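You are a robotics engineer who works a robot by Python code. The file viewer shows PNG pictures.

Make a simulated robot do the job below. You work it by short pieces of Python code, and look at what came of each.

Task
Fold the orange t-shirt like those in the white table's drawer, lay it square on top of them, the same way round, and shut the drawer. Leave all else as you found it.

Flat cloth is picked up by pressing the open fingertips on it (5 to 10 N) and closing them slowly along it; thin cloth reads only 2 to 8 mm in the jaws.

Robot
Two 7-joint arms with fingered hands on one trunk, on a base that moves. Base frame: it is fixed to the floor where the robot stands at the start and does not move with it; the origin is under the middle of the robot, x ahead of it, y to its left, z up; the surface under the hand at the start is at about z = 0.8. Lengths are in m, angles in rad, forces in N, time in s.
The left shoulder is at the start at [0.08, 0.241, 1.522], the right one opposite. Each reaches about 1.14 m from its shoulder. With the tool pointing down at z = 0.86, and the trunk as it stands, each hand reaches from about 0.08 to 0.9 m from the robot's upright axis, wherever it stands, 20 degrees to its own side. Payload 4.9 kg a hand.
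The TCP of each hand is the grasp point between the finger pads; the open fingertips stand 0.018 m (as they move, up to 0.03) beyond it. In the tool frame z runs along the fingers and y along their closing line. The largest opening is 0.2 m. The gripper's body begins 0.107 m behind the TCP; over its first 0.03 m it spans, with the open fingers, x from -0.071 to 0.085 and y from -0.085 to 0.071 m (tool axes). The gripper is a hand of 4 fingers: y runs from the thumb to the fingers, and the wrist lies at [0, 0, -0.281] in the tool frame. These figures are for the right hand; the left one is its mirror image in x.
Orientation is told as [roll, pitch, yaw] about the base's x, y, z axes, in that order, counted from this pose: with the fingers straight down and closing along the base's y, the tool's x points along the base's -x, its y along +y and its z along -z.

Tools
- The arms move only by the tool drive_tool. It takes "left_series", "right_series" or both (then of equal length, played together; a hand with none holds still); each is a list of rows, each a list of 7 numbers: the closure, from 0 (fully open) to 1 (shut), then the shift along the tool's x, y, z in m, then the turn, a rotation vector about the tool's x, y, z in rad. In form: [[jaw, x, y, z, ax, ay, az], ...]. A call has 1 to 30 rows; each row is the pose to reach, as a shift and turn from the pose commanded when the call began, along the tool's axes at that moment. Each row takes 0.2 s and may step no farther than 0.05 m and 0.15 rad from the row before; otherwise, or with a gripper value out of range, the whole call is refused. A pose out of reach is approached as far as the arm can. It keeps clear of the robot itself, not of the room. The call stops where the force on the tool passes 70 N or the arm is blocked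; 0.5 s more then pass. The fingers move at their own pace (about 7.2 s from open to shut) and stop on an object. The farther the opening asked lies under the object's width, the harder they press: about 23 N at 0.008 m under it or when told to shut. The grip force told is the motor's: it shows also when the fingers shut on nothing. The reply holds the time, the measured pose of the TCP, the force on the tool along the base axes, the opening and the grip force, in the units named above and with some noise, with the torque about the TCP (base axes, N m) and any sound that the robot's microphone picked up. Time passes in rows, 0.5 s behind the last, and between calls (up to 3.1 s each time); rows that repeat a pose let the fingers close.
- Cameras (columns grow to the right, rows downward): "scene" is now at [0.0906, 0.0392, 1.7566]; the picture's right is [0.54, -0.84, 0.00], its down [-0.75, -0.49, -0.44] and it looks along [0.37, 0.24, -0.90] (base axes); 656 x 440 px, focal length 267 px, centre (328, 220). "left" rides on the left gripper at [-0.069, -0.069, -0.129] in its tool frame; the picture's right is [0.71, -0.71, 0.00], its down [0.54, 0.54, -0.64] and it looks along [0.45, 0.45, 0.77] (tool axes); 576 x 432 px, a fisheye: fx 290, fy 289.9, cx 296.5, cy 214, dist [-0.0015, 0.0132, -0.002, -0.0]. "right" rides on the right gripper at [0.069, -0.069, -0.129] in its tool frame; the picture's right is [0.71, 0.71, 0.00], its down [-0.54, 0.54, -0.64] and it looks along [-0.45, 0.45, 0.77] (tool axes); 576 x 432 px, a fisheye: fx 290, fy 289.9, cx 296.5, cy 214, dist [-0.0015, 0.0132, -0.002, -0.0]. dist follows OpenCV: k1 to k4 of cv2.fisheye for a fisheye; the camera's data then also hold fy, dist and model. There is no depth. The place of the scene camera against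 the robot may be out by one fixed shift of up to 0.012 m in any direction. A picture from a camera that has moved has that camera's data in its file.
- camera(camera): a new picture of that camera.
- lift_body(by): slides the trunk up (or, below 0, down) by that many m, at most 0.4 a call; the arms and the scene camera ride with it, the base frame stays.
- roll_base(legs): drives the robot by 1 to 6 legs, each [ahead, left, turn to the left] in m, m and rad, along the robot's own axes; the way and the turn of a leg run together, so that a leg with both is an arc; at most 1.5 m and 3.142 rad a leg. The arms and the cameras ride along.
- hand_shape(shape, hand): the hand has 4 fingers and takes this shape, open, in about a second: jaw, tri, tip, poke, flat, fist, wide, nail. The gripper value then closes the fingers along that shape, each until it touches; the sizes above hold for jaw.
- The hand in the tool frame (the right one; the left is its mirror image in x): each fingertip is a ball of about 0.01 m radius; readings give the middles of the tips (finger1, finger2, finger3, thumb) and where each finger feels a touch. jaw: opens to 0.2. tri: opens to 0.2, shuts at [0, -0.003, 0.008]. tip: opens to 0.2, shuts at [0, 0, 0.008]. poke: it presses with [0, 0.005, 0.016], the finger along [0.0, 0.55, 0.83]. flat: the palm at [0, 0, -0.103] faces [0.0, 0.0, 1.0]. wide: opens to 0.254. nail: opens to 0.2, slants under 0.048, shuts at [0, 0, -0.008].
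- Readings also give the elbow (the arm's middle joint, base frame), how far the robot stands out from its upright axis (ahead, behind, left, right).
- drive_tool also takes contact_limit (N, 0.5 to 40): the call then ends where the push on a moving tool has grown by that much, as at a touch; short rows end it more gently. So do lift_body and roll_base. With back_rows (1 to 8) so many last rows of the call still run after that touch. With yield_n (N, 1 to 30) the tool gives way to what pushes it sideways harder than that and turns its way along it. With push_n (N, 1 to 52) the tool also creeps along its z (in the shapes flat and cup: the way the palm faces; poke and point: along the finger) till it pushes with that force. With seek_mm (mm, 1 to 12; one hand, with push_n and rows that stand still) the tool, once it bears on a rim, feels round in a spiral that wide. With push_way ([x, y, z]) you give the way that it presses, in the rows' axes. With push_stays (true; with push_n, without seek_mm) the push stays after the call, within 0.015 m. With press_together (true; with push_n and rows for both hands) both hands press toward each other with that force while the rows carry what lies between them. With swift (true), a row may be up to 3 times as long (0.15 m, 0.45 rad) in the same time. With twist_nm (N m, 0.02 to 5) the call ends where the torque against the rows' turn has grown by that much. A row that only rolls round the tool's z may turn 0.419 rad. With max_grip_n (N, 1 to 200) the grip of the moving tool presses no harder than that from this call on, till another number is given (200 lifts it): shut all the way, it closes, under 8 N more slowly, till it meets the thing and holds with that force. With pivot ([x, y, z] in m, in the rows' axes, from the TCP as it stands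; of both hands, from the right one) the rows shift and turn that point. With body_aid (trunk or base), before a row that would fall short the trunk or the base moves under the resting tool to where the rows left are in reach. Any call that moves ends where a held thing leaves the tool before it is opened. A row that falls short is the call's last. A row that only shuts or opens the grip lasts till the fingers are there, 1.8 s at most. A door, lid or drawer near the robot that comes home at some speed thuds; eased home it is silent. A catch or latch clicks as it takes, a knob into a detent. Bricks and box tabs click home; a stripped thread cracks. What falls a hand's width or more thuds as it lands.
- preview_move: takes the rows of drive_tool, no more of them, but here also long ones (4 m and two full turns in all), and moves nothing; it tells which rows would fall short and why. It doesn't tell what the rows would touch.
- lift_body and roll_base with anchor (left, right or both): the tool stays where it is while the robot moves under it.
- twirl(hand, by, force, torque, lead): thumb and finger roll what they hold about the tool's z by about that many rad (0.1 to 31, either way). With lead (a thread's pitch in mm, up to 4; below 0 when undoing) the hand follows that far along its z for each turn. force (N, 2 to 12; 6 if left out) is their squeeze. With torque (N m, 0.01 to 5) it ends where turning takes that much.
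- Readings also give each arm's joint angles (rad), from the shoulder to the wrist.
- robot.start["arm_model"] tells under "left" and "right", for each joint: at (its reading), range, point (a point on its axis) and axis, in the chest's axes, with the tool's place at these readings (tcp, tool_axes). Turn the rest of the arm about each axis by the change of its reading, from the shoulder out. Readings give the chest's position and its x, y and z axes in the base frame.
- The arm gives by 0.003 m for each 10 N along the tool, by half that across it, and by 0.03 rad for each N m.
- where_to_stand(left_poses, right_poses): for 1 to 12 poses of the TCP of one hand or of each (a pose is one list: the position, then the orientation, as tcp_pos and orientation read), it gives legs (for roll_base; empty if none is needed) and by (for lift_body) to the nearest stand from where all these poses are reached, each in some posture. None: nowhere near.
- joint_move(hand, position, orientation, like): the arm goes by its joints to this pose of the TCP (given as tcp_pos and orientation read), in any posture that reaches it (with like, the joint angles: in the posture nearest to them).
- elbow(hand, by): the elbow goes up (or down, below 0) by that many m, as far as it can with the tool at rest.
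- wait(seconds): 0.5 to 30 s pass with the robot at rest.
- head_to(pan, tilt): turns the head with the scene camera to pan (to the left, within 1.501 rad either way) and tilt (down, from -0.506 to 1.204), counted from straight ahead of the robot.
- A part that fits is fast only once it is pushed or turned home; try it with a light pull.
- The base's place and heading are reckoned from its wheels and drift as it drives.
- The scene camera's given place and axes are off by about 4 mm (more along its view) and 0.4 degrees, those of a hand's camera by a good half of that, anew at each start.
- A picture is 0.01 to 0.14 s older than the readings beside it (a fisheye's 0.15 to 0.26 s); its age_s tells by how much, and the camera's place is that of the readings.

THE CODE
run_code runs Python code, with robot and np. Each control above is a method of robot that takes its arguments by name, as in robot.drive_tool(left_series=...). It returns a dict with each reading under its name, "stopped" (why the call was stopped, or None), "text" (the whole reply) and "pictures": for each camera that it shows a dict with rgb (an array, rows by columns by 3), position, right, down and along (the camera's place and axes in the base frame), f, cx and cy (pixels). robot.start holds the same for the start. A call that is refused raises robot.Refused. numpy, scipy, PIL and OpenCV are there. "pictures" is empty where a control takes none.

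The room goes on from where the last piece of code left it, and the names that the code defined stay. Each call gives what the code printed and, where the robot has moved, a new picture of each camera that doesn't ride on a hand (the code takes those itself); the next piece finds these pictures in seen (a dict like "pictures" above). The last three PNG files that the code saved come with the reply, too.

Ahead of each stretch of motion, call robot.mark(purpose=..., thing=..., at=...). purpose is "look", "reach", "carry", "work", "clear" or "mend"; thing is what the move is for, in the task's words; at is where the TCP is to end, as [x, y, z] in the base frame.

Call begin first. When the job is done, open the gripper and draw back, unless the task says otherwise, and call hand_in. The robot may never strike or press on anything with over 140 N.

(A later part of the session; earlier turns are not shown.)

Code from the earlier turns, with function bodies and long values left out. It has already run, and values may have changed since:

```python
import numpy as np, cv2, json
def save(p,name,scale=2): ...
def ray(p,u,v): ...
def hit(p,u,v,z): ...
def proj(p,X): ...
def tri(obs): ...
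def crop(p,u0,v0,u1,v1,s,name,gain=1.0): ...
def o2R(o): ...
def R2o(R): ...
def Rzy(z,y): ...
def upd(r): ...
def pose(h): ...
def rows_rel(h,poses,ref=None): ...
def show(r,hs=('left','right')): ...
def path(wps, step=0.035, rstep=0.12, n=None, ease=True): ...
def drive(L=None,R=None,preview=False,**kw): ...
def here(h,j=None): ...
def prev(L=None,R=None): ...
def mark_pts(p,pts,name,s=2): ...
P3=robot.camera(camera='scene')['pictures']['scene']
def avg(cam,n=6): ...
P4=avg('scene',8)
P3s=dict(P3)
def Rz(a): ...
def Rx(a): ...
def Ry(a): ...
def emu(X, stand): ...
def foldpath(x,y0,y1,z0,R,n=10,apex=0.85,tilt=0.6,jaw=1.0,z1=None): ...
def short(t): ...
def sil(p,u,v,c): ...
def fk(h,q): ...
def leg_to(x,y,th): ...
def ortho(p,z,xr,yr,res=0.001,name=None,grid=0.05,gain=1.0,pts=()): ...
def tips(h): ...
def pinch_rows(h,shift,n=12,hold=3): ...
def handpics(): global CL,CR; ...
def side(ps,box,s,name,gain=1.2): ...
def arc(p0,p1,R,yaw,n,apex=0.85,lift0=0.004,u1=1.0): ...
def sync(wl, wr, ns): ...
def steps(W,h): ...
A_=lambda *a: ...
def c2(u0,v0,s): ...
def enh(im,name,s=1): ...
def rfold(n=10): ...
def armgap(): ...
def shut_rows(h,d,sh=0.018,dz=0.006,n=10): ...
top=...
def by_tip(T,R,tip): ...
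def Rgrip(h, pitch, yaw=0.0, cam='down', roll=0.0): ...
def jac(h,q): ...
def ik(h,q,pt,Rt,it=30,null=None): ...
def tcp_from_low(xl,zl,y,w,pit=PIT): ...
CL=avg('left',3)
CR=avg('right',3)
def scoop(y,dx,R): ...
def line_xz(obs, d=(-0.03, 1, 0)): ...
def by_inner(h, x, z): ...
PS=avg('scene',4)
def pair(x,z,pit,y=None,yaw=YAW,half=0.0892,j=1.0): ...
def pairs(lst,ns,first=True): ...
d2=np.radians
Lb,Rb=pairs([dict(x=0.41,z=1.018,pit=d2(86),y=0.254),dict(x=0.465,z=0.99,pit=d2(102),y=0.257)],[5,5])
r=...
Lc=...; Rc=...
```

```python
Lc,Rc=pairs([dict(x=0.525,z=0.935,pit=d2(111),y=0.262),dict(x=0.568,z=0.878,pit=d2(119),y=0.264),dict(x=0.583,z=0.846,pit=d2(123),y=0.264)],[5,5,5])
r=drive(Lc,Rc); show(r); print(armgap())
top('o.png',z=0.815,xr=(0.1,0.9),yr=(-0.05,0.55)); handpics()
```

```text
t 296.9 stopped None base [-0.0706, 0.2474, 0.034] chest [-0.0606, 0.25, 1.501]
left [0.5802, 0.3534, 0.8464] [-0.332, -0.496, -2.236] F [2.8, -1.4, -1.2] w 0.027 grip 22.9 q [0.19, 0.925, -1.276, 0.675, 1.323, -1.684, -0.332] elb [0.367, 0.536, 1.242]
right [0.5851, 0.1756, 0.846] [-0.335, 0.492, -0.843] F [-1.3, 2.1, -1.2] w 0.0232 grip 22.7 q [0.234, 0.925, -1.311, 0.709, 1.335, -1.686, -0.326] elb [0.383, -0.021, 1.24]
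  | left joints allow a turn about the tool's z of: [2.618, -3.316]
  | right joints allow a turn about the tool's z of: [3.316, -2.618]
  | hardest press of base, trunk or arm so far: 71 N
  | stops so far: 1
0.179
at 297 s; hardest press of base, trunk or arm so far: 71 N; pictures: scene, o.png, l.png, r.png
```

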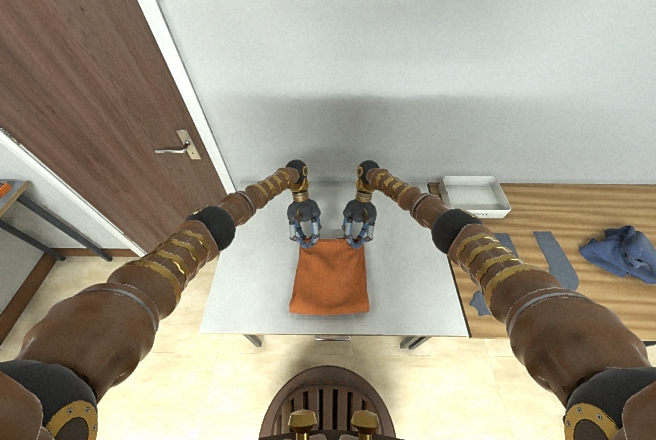

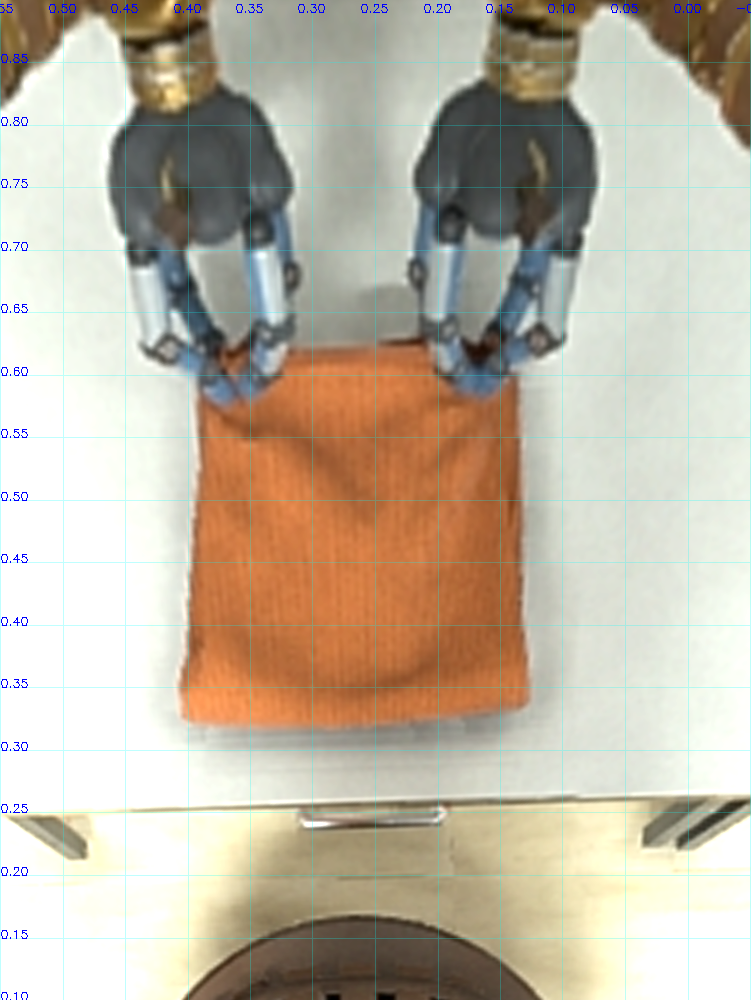

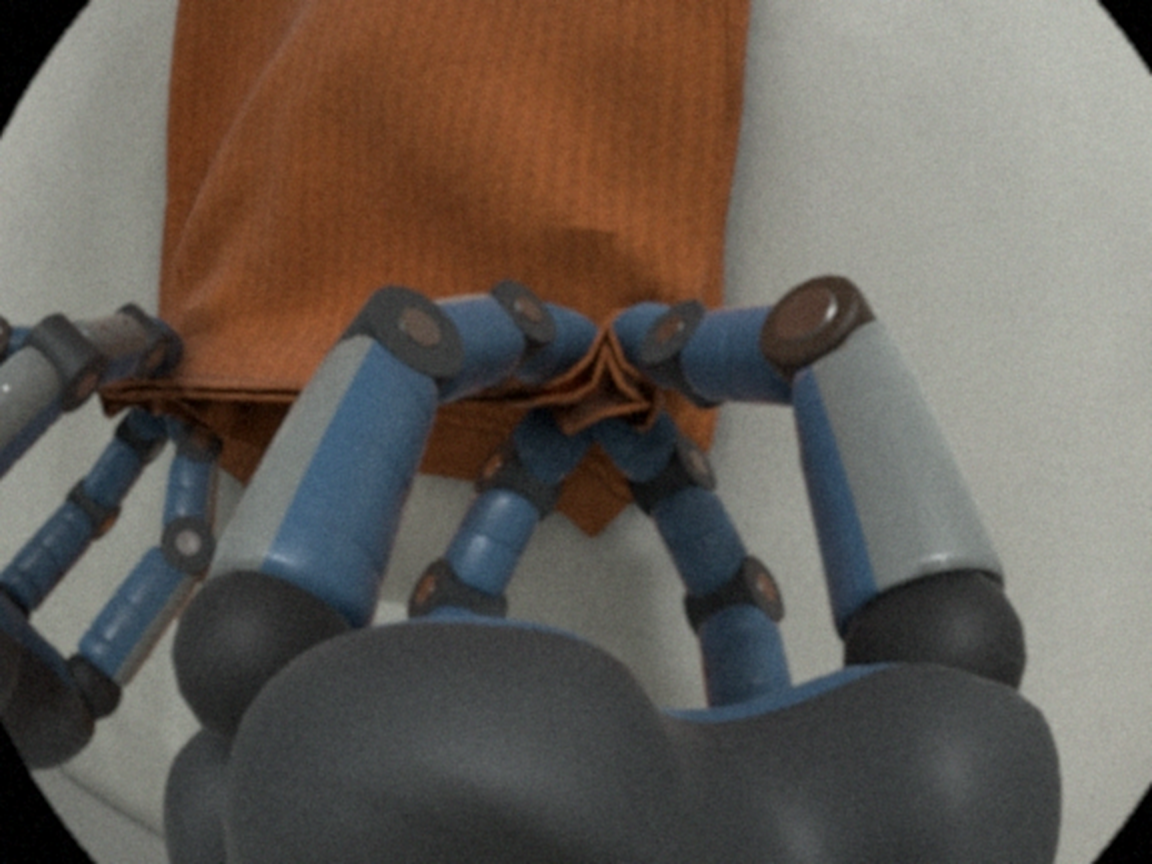

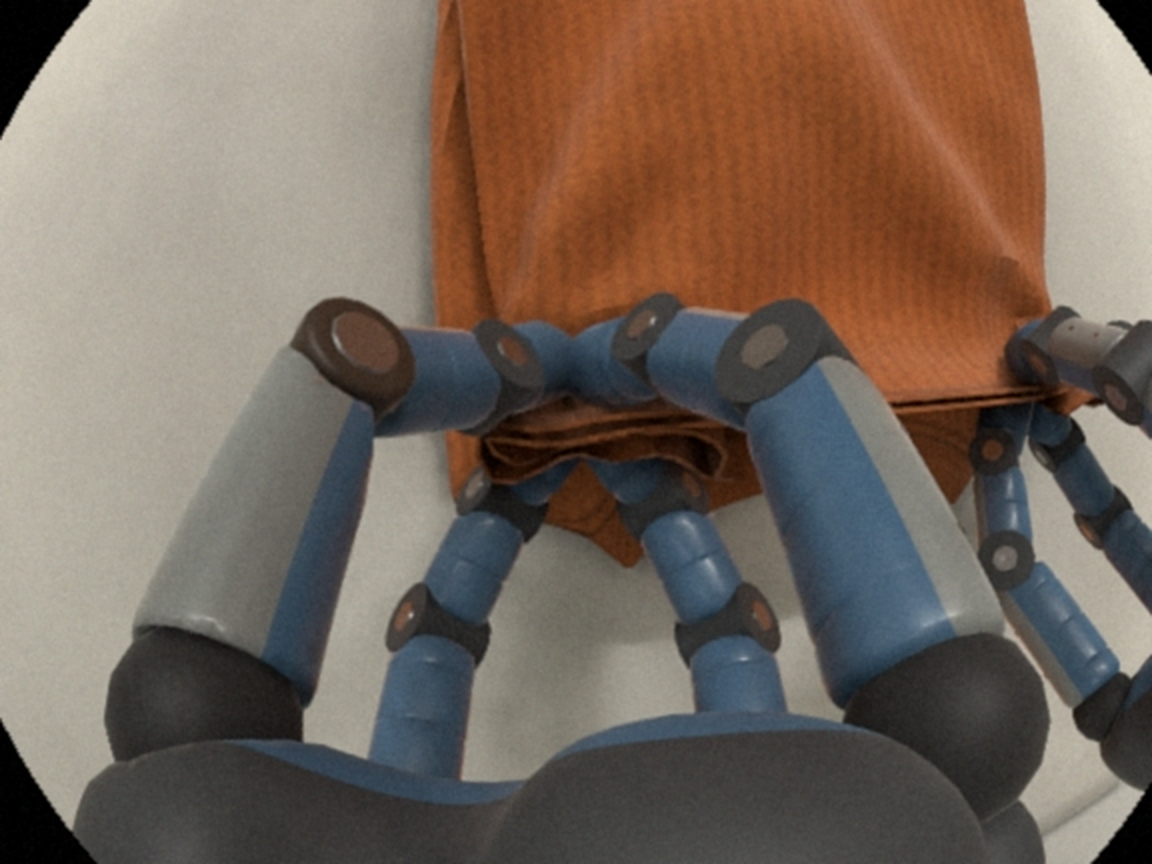

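```python
def vert(h,x,y,z,j,yaw=0.03,pit=np.pi/2):
    return (A_(x,y,z),Rgrip(h,pit,yaw),j)
P=[pair(x=0.584,z=0.848,pit=d2(123),y=0.264,j=0.70),pair(x=0.590,z=0.853,pit=d2(123),y=0.264,j=0.70),pair(x=0.612,z=0.885,pit=d2(120),y=0.264,j=0.62),pair(x=0.59,z=0.935,pit=d2(106),y=0.264,j=0.52)]
wl=[here('left',0.70)]+[p[0] for p in P]+[vert('left',0.45,0.355,0.93,0.5)]
wr=[here('right',0.70)]+[p[1] for p in P]+[vert('right',0.455,0.172,0.93,0.5)]
L,R=sync(wl,wr,[2,4,4,4,7])
print(steps(L,'left'),steps(R,'right'));print(prev(L,R).split('fingertips')[0])
```

```text
(np.float64(0.027), 0.061) (np.float64(0.027), 0.061)
every row is in reach
left
at 297 s; hardest press of base, trunk or arm so far: 71 N; pictures: scene
```

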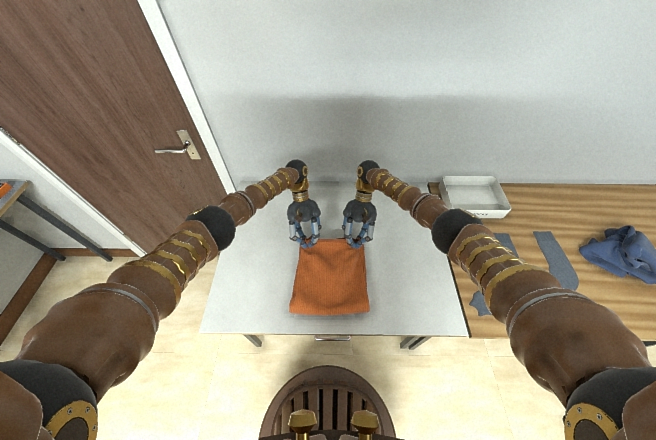

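```python
L,R=sync(wl[:-1],wr[:-1],[3,4,4,5])
robot.mark(purpose='clear',thing='hem of the orange t-shirt',at=[0.59,0.264,0.935])
r=drive(L,R); show(r); print(armgap())
top('o.png',z=0.815,xr=(0.1,0.9),yr=(-0.05,0.55)); handpics()
```

```text
t 300.7 stopped None base [-0.0707, 0.2474, 0.034] chest [-0.0615, 0.2501, 1.5008]
left [0.5868, 0.3533, 0.9354] [-0.091, -0.305, -2.33] F [0.7, -1.3, -2.5] w 0.0955 grip 0.1 q [0.518, 0.895, -1.372, 1.346, 1.171, -1.681, -0.035] elb [0.325, 0.645, 1.228]
right [0.5928, 0.1742, 0.9355] [-0.11, 0.29, -0.759] F [-2.5, 0.6, 0.1] w 0.0945 grip 0.1 q [0.548, 0.916, -1.408, 1.356, 1.183, -1.679, -0.024] elb [0.352, -0.129, 1.234]
  | left joints allow a turn about the tool's z of: [2.967, -3.316]
  | right joints allow a turn about the tool's z of: [3.316, -2.967]
  | hardest press of base, trunk or arm so far: 71 N
  | stops so far: 1
0.179
at 301 s; hardest press of base, trunk or arm so far: 71 N; pictures: scene, o.png, l.png, r.png
```

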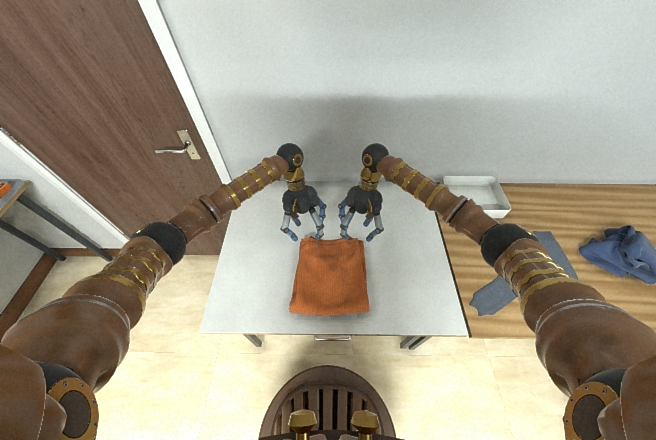

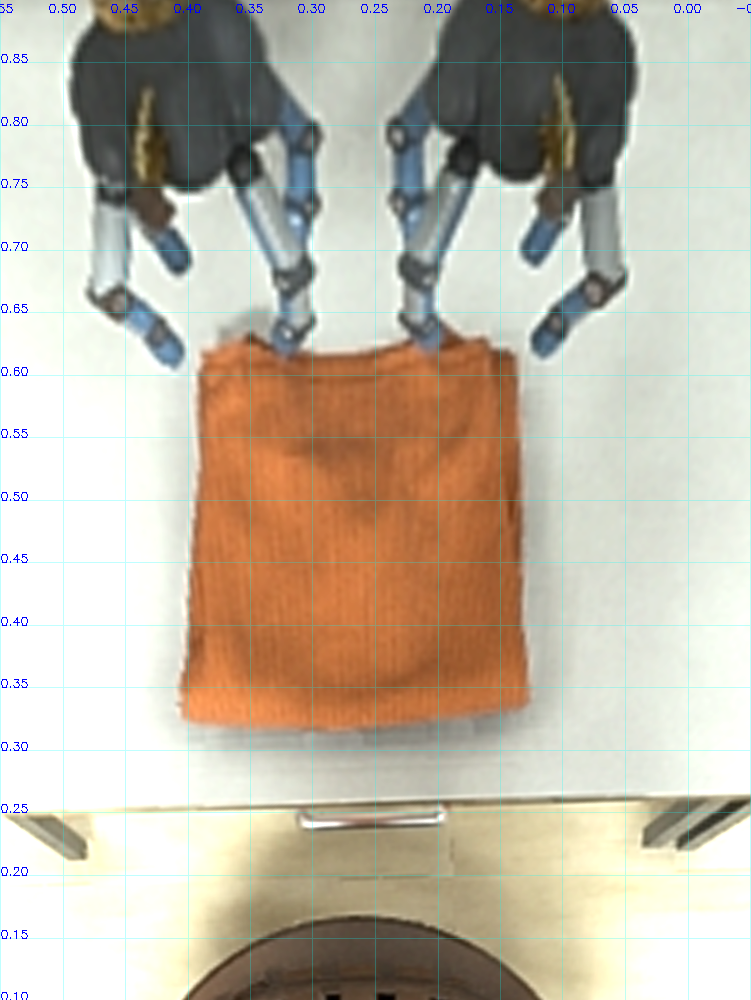

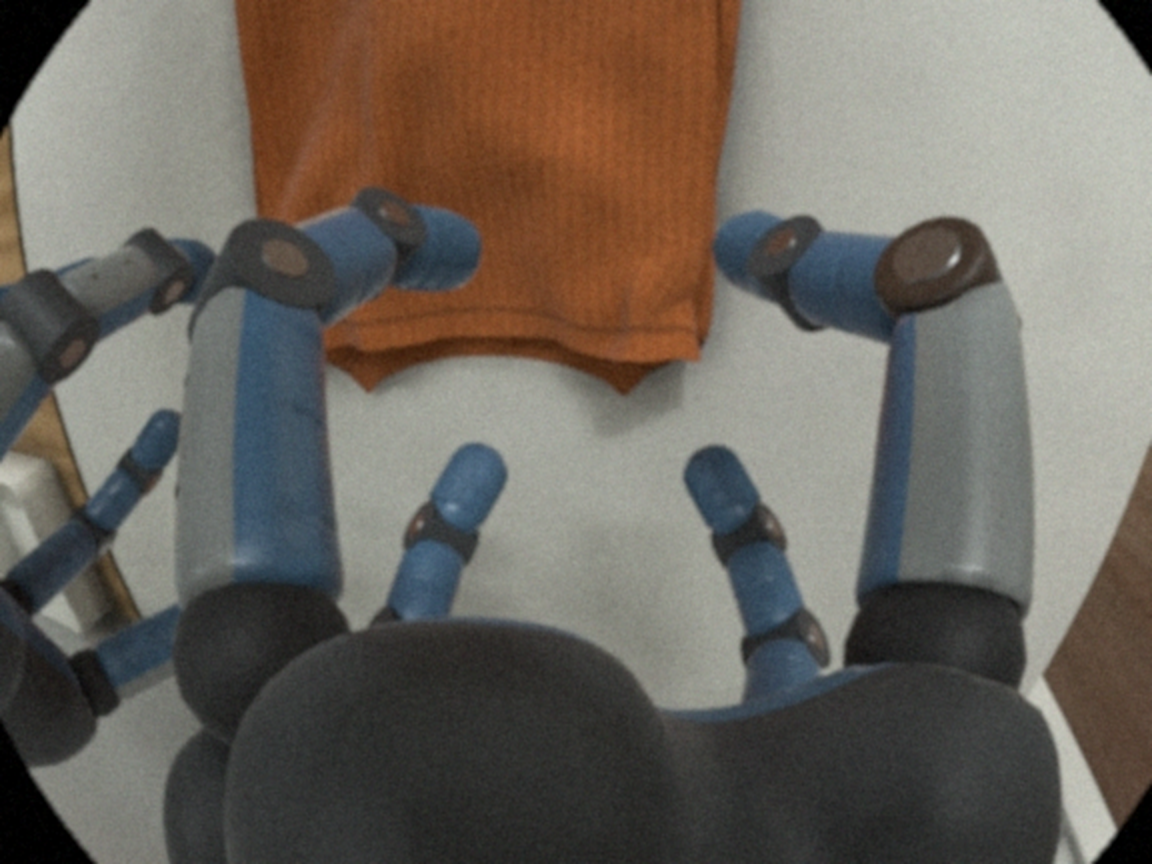

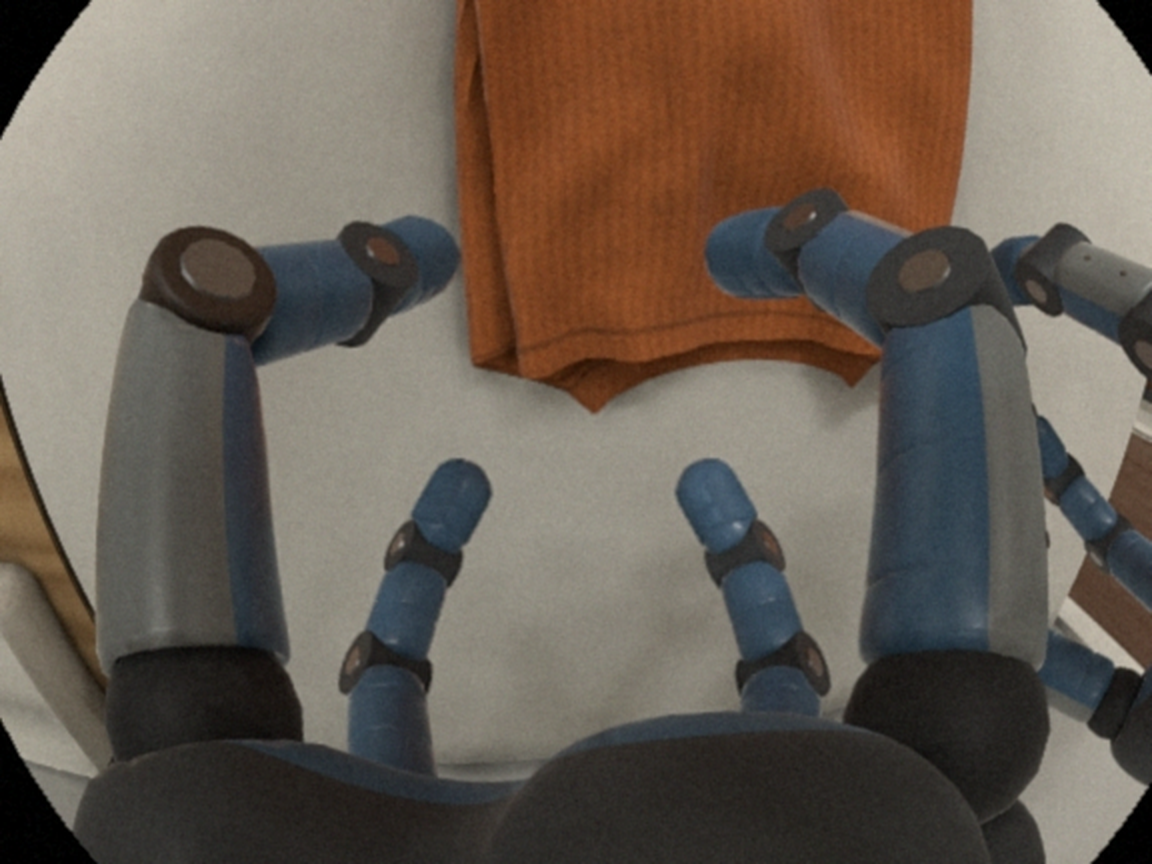

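```python
side([PS],(280,225,380,325),9,'s.png',gain=1.1)
def so(x,y,z=0.815):
    u=proj(PS,[x,y,z]); return (PS,u[0],u[1])
print('L corner',tri([(CL,697/2,360/2),so(0.617,0.387)]))
print('L peak',tri([(CL,625/2,362/2),so(0.628,0.352)]))
print('R corner',tri([(CR,520/2,378/2),so(0.628,0.162)]))
print('R shoulder',tri([(CR,473/2,364/2),so(0.617,0.139)]))
print('tipL',tri([(CL,627/2,394/2),(CR,853/2,387/2)]),'tipR',tri([(CL,370/2,392/2),(CR,596/2,412/2)]))
print('hem mid',tri([(CL,470/2,337/2),(CR,748/2,338/2)]))
```

```text
L corner (array([0.60248698, 0.3848261 , 0.83792281]), [array([-1.1,  0.7]), array([-0.2,  0.2])])
L peak (array([0.604865  , 0.35164985, 0.8482605 ]), [array([-3.7,  2.5]), array([-0.8,  0.6])])
R corner (array([0.63377558, 0.15753425, 0.8021579 ]), [array([3.1, 1.6]), array([0.8, 0.5])])
R shoulder (array([0.62569631, 0.13351013, 0.79875035]), [array([3.2, 0.8]), array([0.8, 0.2])])
tipL (array([0.63850797, 0.3524969 , 0.79772843]), [array([-0.2,  2.2]), array([-0.1, -1.9])]) tipR (array([0.65275627, 0.19552431, 0.79290598]), [array([-0.1,  2.3]), array([-0.2, -2.5])])
hem mid (array([0.60704354, 0.27150806, 0.81284424]), [array([-0. ,  0.9]), array([-0.1, -0.9])])
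at 301 s; hardest press of base, trunk or arm so far: 71 N; pictures: s.png
```

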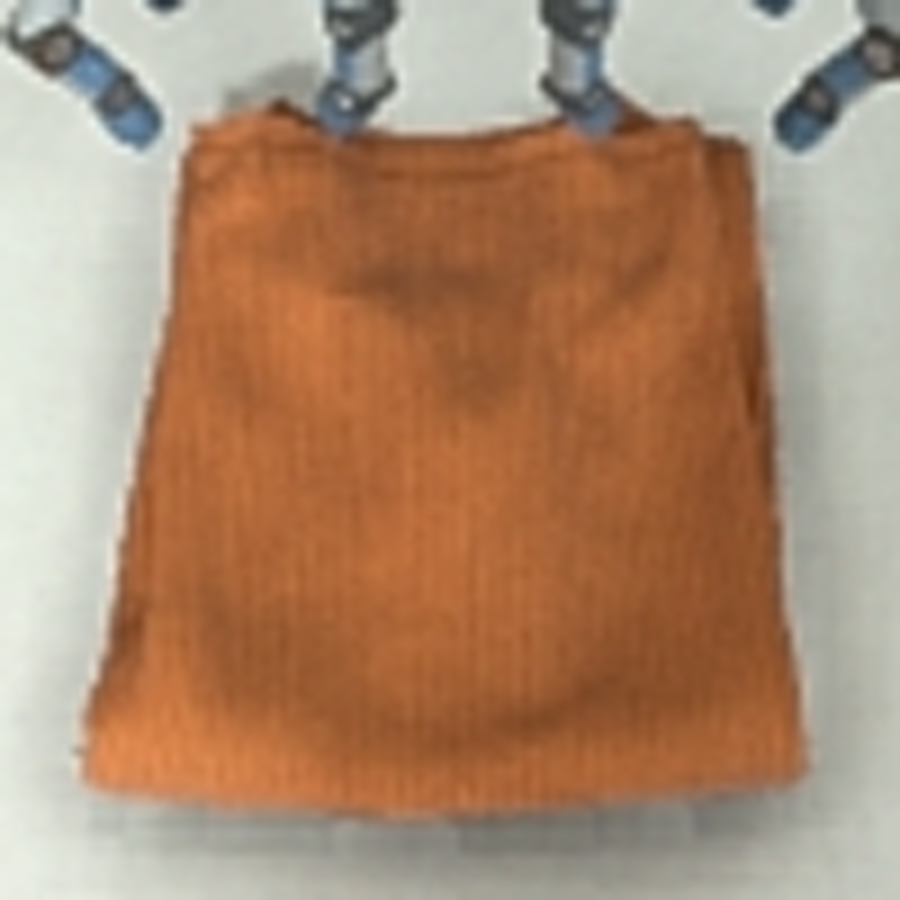

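```python
j=0.6
def vv(x,z,yl=0.35,yr=0.18,j=0.6,yaw=0.03):
    return vert('left',x-yaw*(yl-0.265),yl,z,j,yaw),vert('right',x-yaw*(yr-0.265),yr,z,j,yaw)
def seq(P,ns):
    return sync([here('left')]+[p[0] for p in P],[here('right')]+[p[1] for p in P],ns)
P=[vv(0.562,0.875,0.327,0.160),vv(0.562,0.829,0.327,0.160),vv(0.562,0.829,0.327,0.160),vv(0.557,0.872,0.329,0.162),vv(0.47,0.895,0.34,0.17),vv(0.378,0.875),vv(0.374,0.836)]
L,R=seq(P,[5,5,1,3,4,5,5])
print(steps(L,'left'),steps(R,'right'));t=prev(L,R);print(t.split('fingertips')[0])
if t.startswith('every'):
    robot.mark(purpose='work',thing='orange t-shirt (pat the hem and the fold flat)',at=[0.374,0.265,0.83])
    r=drive(L,R); show(r); print(armgap())
    top('o.png',z=0.815,xr=(0.1,0.9),yr=(-0.05,0.55)); handpics()
```

```text
(np.float64(0.029), 0.064) (np.float64(0.028), 0.062)
every row is in reach
left 
t 307.5 stopped None base [-0.0707, 0.2474, 0.034] chest [-0.0644, 0.25, 1.5011]
left [0.3719, 0.3502, 0.8364] [-0.003, -0.004, -2.323] F [0.8, -0.7, -0.4] w 0.0793 grip 0.1 q [1.018, 0.698, -2.049, 1.958, 0.609, -1.587, 0.372] elb [0.1701, 0.712, 1.147]
right [0.3765, 0.1809, 0.8363] [0.005, 0.004, -0.756] F [-1.6, -0.1, -1.8] w 0.077 grip 3.7 q [1.023, 0.705, -2.059, 1.963, 0.607, -1.574, 0.386] elb [0.201, -0.198, 1.148]
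  | left joints allow a turn about the tool's z of: [4.189, -3.142]
  | right joints allow a turn about the tool's z of: [3.142, -4.189]
  | hardest press of base, trunk or arm so far: 71 N
  | stops so far: 1
0.17
at 308 s; hardest press of base, trunk or arm so far: 71 N; pictures: scene, o.png, l.png, r.png
```

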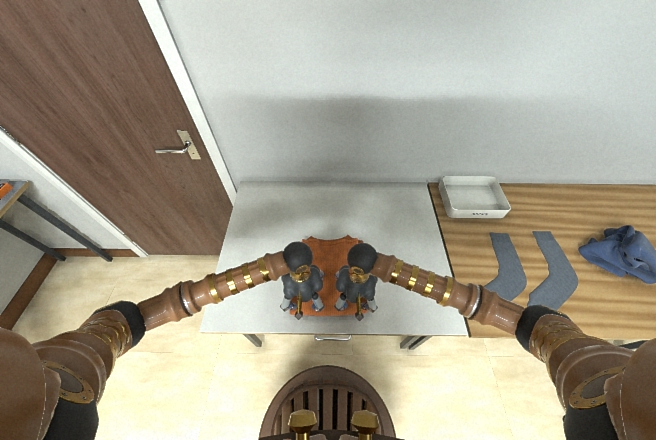

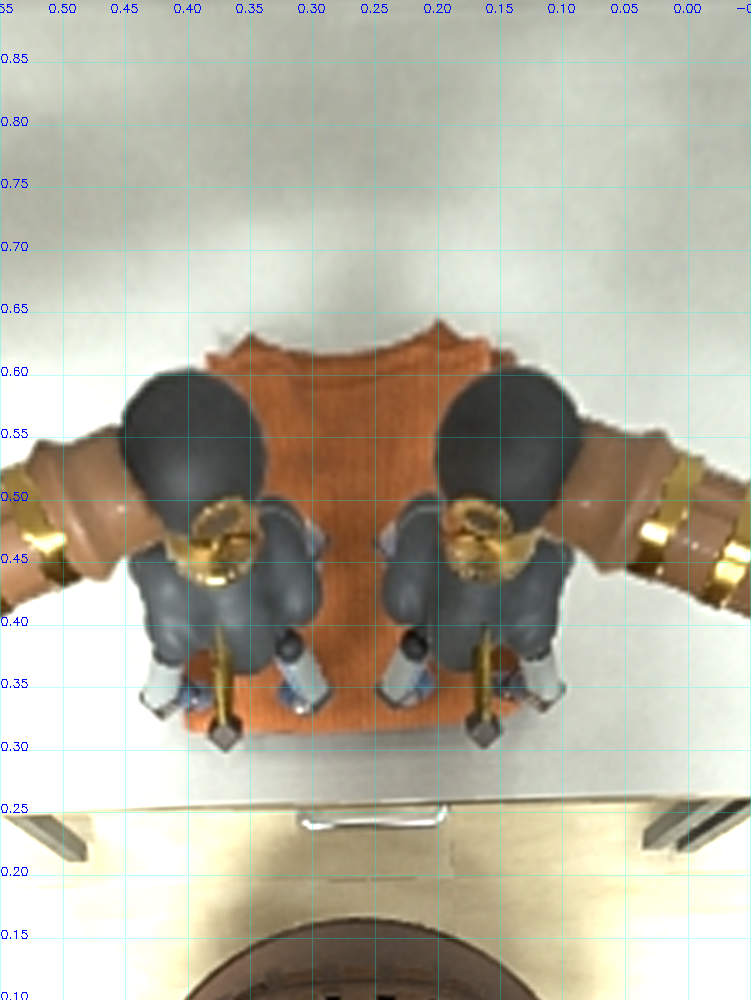

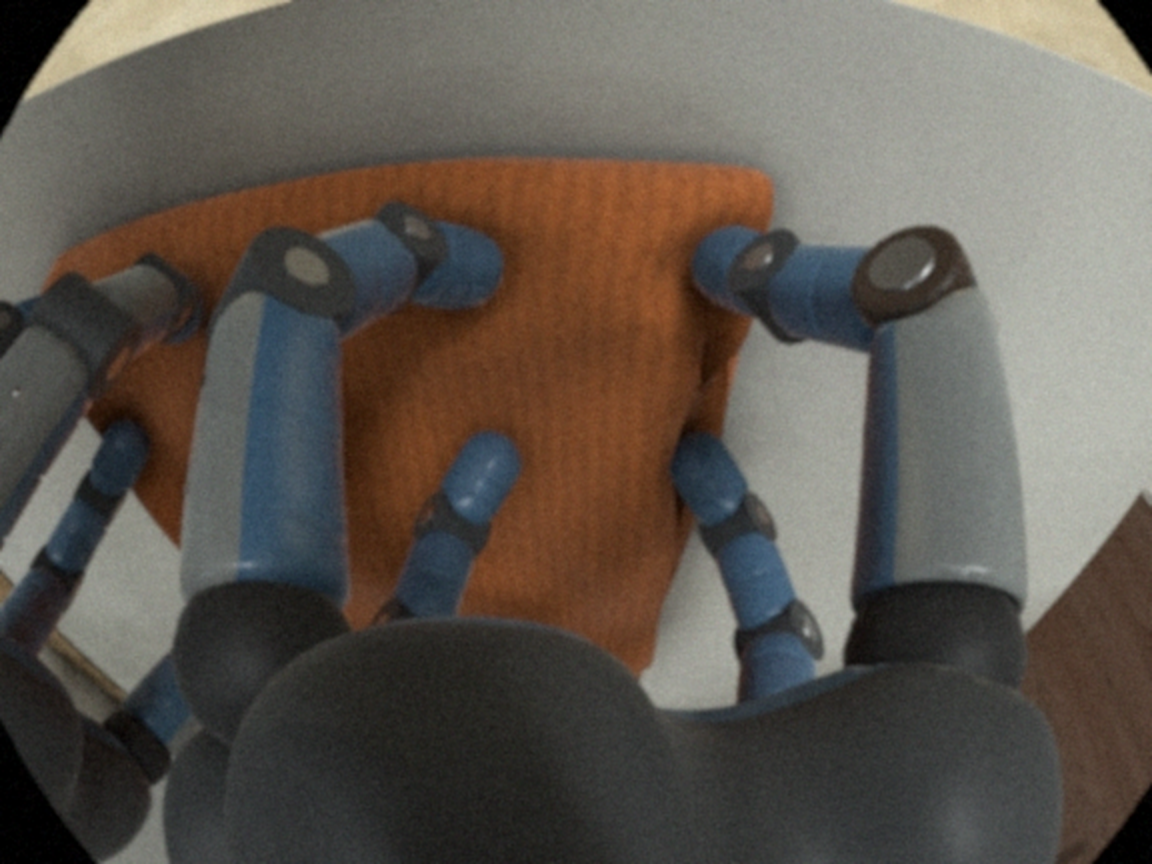

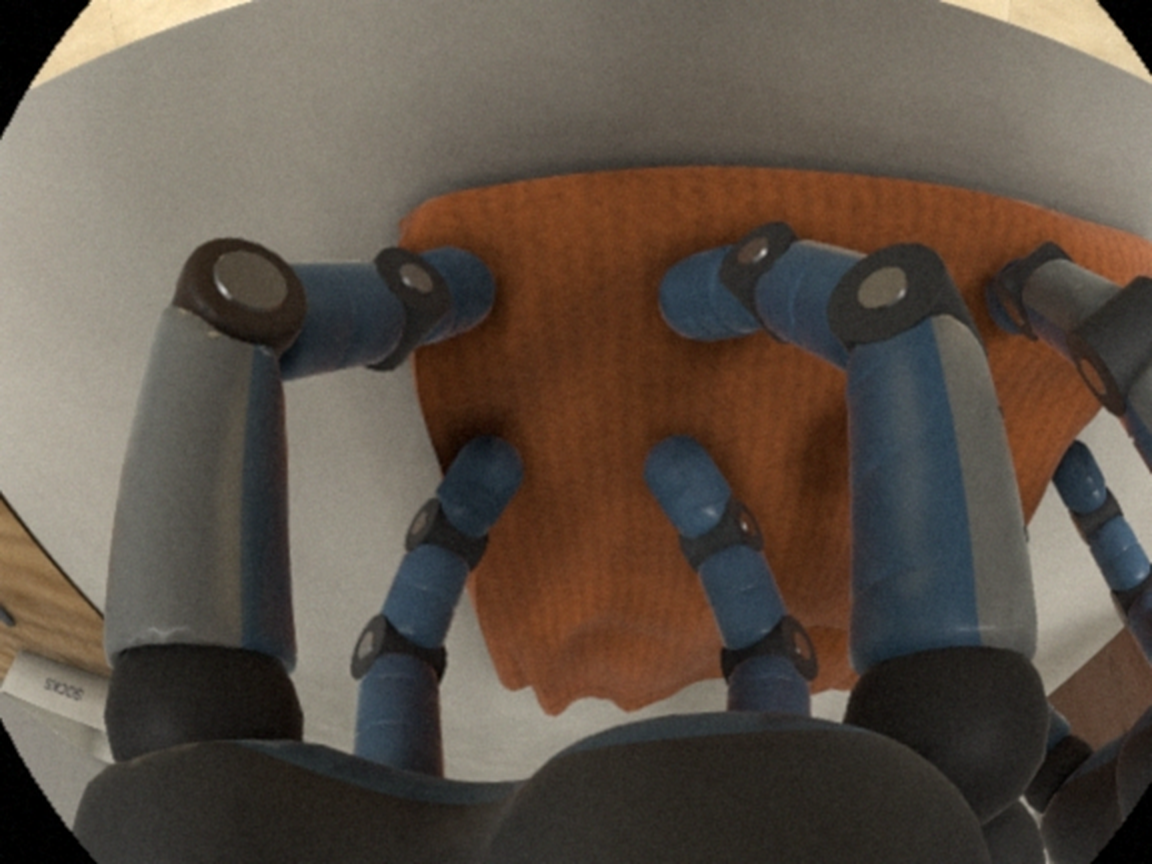

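```python
L,R=seq([vv(0.374,0.824)],[6])
r=drive(L,R,contact_limit=8); show(r)
for h in ('left','right'): print(np.round(tips(h),4))
```

```text
t 309.8 stopped stopped in row 6 (right hand): the force on the tool changed by as much as was asked; the commanded pose now lies on the row's line, as far along as the tool got base [-0.0707, 0.2474, 0.034] chest [-0.0649, 0.25, 1.5011]
left [0.3713, 0.3495, 0.8281] [-0.002, 0.002, -2.325] F [0.5, 0.2, 2.8] w 0.08 grip 0.0 q [1.018, 0.695, -2.061, 1.943, 0.597, -1.569, 0.37] elb [0.169, 0.711, 1.145]
right [0.3775, 0.1804, 0.8289] [-0.004, -0.004, -0.756] F [-1.9, 0.5, 4.9] w 0.0705 grip 0.6 q [1.012, 0.7, -2.061, 1.943, 0.6, -1.569, 0.384] elb [0.202, -0.194, 1.147]
  | left joints allow a turn about the tool's z of: [4.189, -3.142]
  | right joints allow a turn about the tool's z of: [3.142, -4.189]
  | hardest press of base, trunk or arm so far: 71 N
  | stops so far: 1
  | stopped in row 6 (right hand): the force on the tool changed by as much as was asked; the commanded pose now lies on the row's line, as far along as the tool got
[[0.3376 0.313  0.8204]
 [0.4065 0.3154 0.8196]
 [0.4063 0.3856 0.8209]
 [0.335  0.3835 0.8206]]
[[0.3466 0.2097 0.821 ]
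 [0.4064 0.2118 0.8209]
 [0.4085 0.1519 0.8215]
 [0.3474 0.1471 0.8206]]
at 310 s; hardest press of base, trunk or arm so far: 71 N; pictures: scene
```

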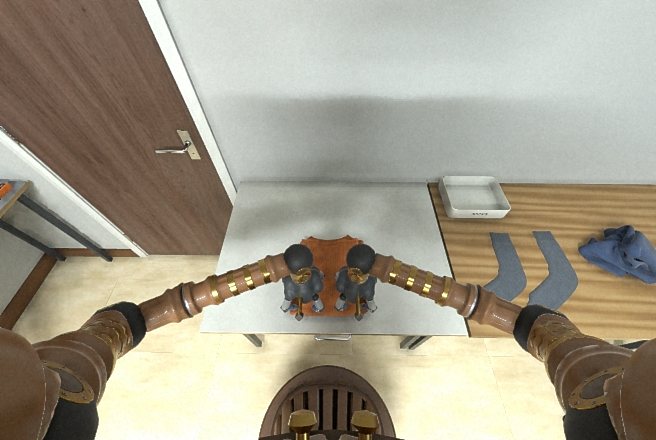

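```python
pl,Rl=pose('left'); pr,Rr=pose('right')
dl=A_(-0.100,-0.003,0); dr=A_(-0.100,-0.003,0)
L,R=sync([(pl,Rl,0.6),(pl+dl,Rl,0.6)],[(pr,Rr,0.6),(pr+dr,Rr,0.6)],[12])
t=prev(L,R); print(t.split('fingertips')[0])
if t.startswith('every'):
    robot.mark(purpose='work',thing='orange t-shirt (slide its fold over the table edge)',at=[0.274,0.262,0.828])
    r=drive(L,R,push_n=5); show(r); print(armgap())
    top('o.png',z=0.815,xr=(0.1,0.9),yr=(-0.05,0.55)); handpics()
```

```text
every row is in reach
left 
t 312.7 stopped None base [-0.0707, 0.2474, 0.034] chest [-0.0654, 0.25, 1.5012]
left [0.2721, 0.3457, 0.8255] [0.005, 0.003, -2.323] F [1.4, 0.1, 2.9] w 0.0805 grip 0.0 q [1.147, 0.724, -2.334, 2.108, 0.492, -1.557, 0.538] elb [0.135, 0.737, 1.148]
right [0.2778, 0.1771, 0.8281] [0.002, -0.005, -0.756] F [0.9, 0.2, 2.2] w 0.07 grip 0.8 q [1.141, 0.73, -2.33, 2.115, 0.496, -1.566, 0.55] elb [0.17, -0.222, 1.149]
  | left joints allow a turn about the tool's z of: [4.363, -2.793]
  | right joints allow a turn about the tool's z of: [2.793, -4.363]
  | hardest press of base, trunk or arm so far: 71 N
  | stops so far: 1
0.168
at 313 s; hardest press of base, trunk or arm so far: 71 N; pictures: scene, o.png, l.png, r.png
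```

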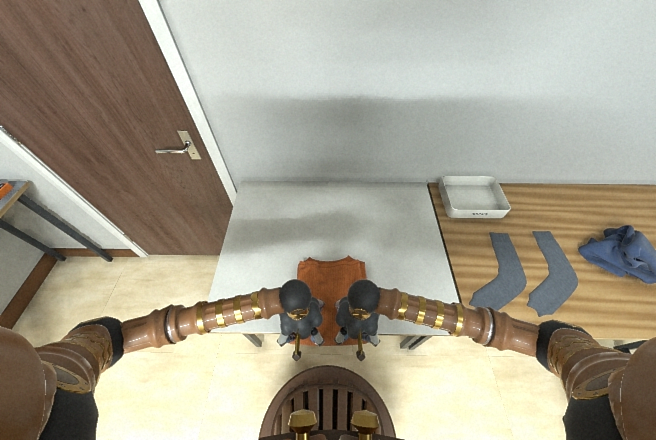

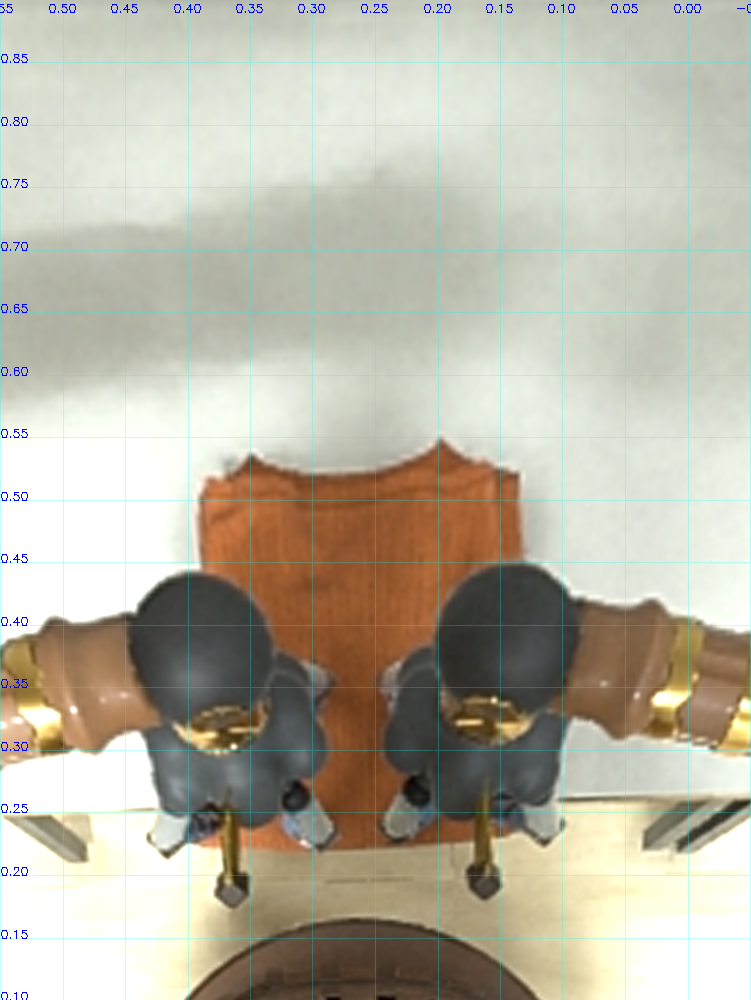

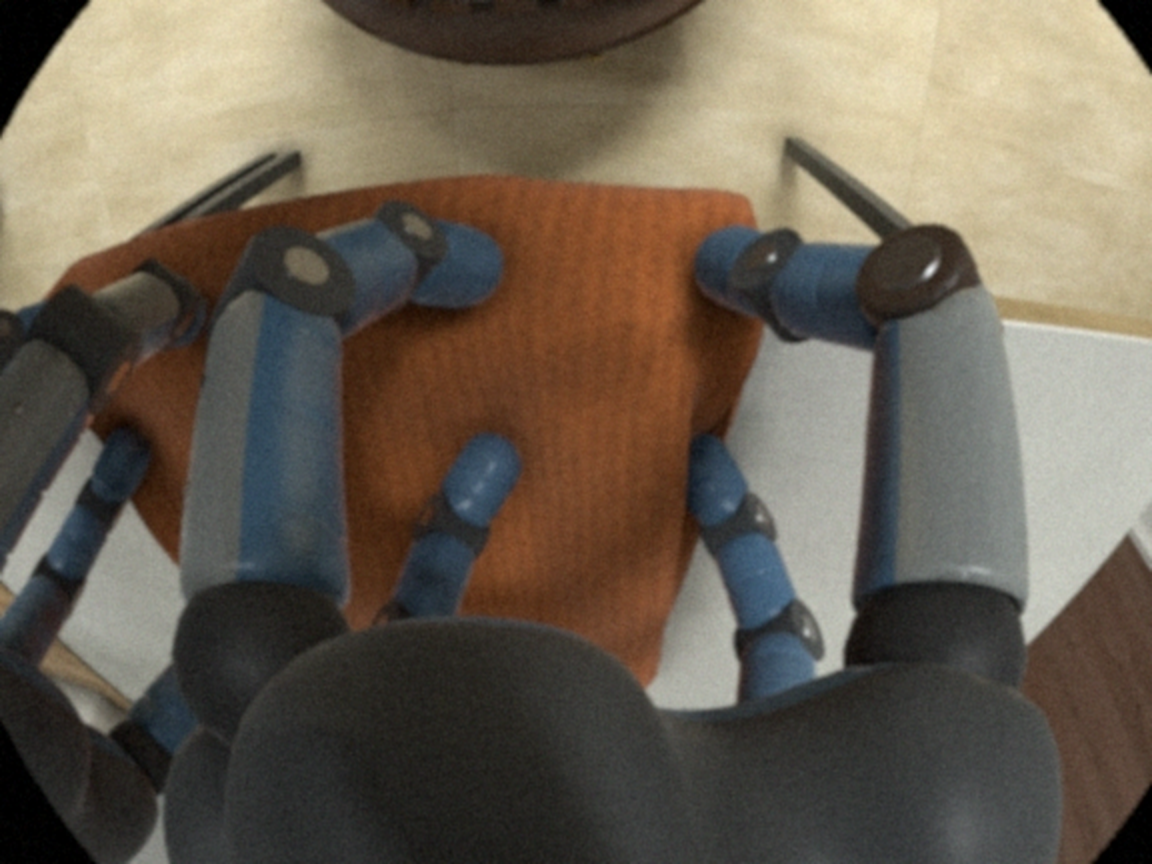

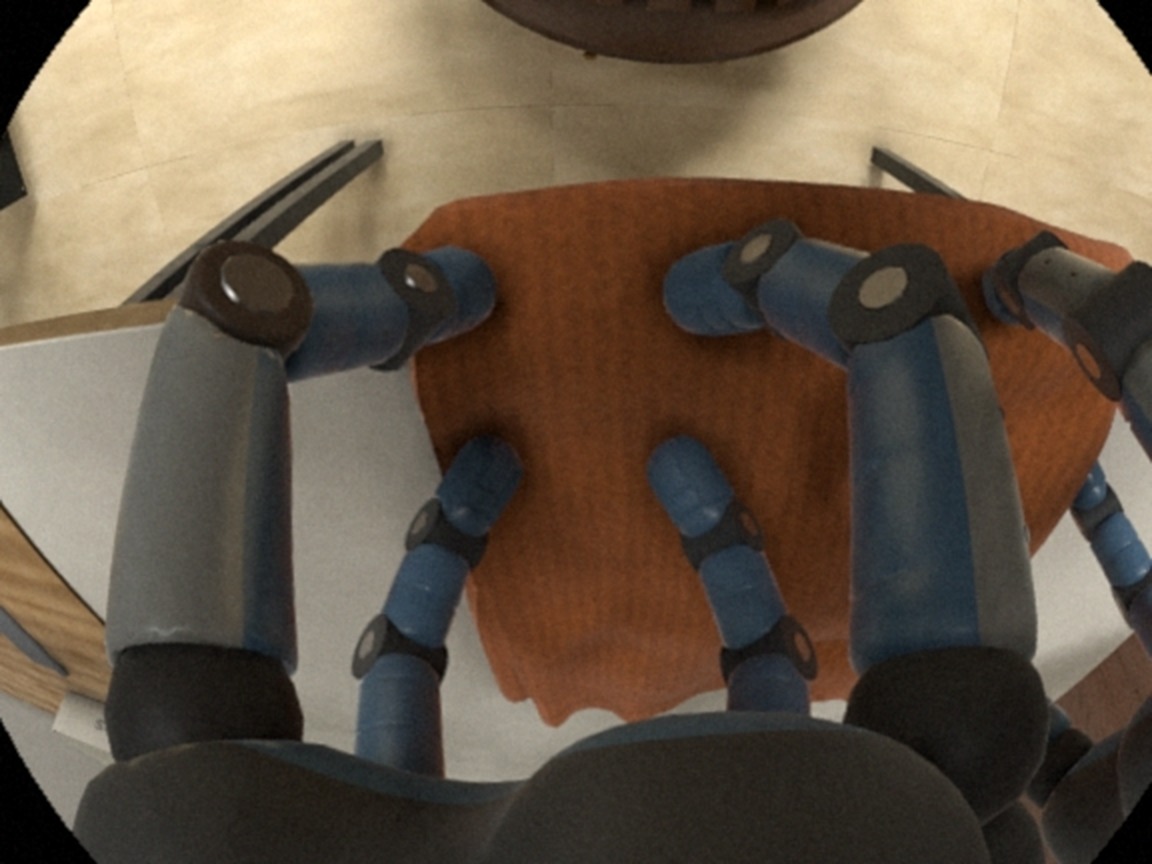

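```python
pl,Rl=pose('left'); pr,Rr=pose('right')
L,R=sync([(pl,Rl,0.6),(pl+[0,0.002,0.035],Rl,0.6),(pl+[0.02,0.03,0.10],Rl,0.6)],[(pr,Rr,0.6),(pr+[0,-0.002,0.035],Rr,0.6),(pr+[0.02,-0.03,0.10],Rr,0.6)],[3,4])
robot.mark(purpose='clear',thing='folded orange t-shirt',at=[0.295,0.26,0.925])
r=drive(L,R); show(r)
handpics(); HL0,HR0=CL,CR
robot.mark(purpose='reach',thing='drawer handle',at=[0.27,0.25,0.69])
r=upd(robot.roll_base(legs=[leg_to(-0.55,0.235,0.03)])); show(r)
top('o.png',z=0.815,xr=(0.1,0.9),yr=(-0.05,0.55)); PA=PS
```

```text
t 314.5 stopped None base [-0.0707, 0.2474, 0.034] chest [-0.0651, 0.25, 1.5018]
left [0.2921, 0.3758, 0.9244] [0.002, 0.002, -2.325] F [-0.3, -0.8, -1.1] w 0.08 grip 0.0 q [1.169, 0.791, -2.18, 2.3, 0.628, -1.737, 0.515] elb [0.142, 0.762, 1.171]
right [0.2977, 0.1468, 0.9272] [0.0, -0.002, -0.756] F [-0.9, 0.2, 0.4] w 0.0803 grip 0.0 q [1.171, 0.798, -2.182, 2.311, 0.634, -1.738, 0.529] elb [0.178, -0.249, 1.173]
  | left joints allow a turn about the tool's z of: [4.363, -2.967]
  | right joints allow a turn about the tool's z of: [2.967, -4.363]
  | hardest press of base, trunk or arm so far: 71 N
  | stops so far: 1
t 317.8 stopped None base [-0.5453, 0.2415, 0.03] chest [-0.5424, 0.2359, 1.5018]
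left [-0.1851, 0.3606, 0.9244] [0.002, 0.004, -2.326] F [-0.3, 0.2, 0.2] w 0.08 grip 0.0 q [1.168, 0.791, -2.182, 2.3, 0.627, -1.737, 0.517] elb [-0.333, 0.748, 1.17]
right [-0.1799, 0.1318, 0.9271] [0.0, -0.004, -0.757] F [-1.5, -0.8, 0.7] w 0.0803 grip 0.0 q [1.171, 0.798, -2.183, 2.311, 0.632, -1.74, 0.531] elb [-0.3, -0.264, 1.173]
  | hardest press of base, trunk or arm so far: 71 N
  | stops so far: 1
at 318 s; hardest press of base, trunk or arm so far: 71 N; pictures: scene, l.png, r.png, o.png
```

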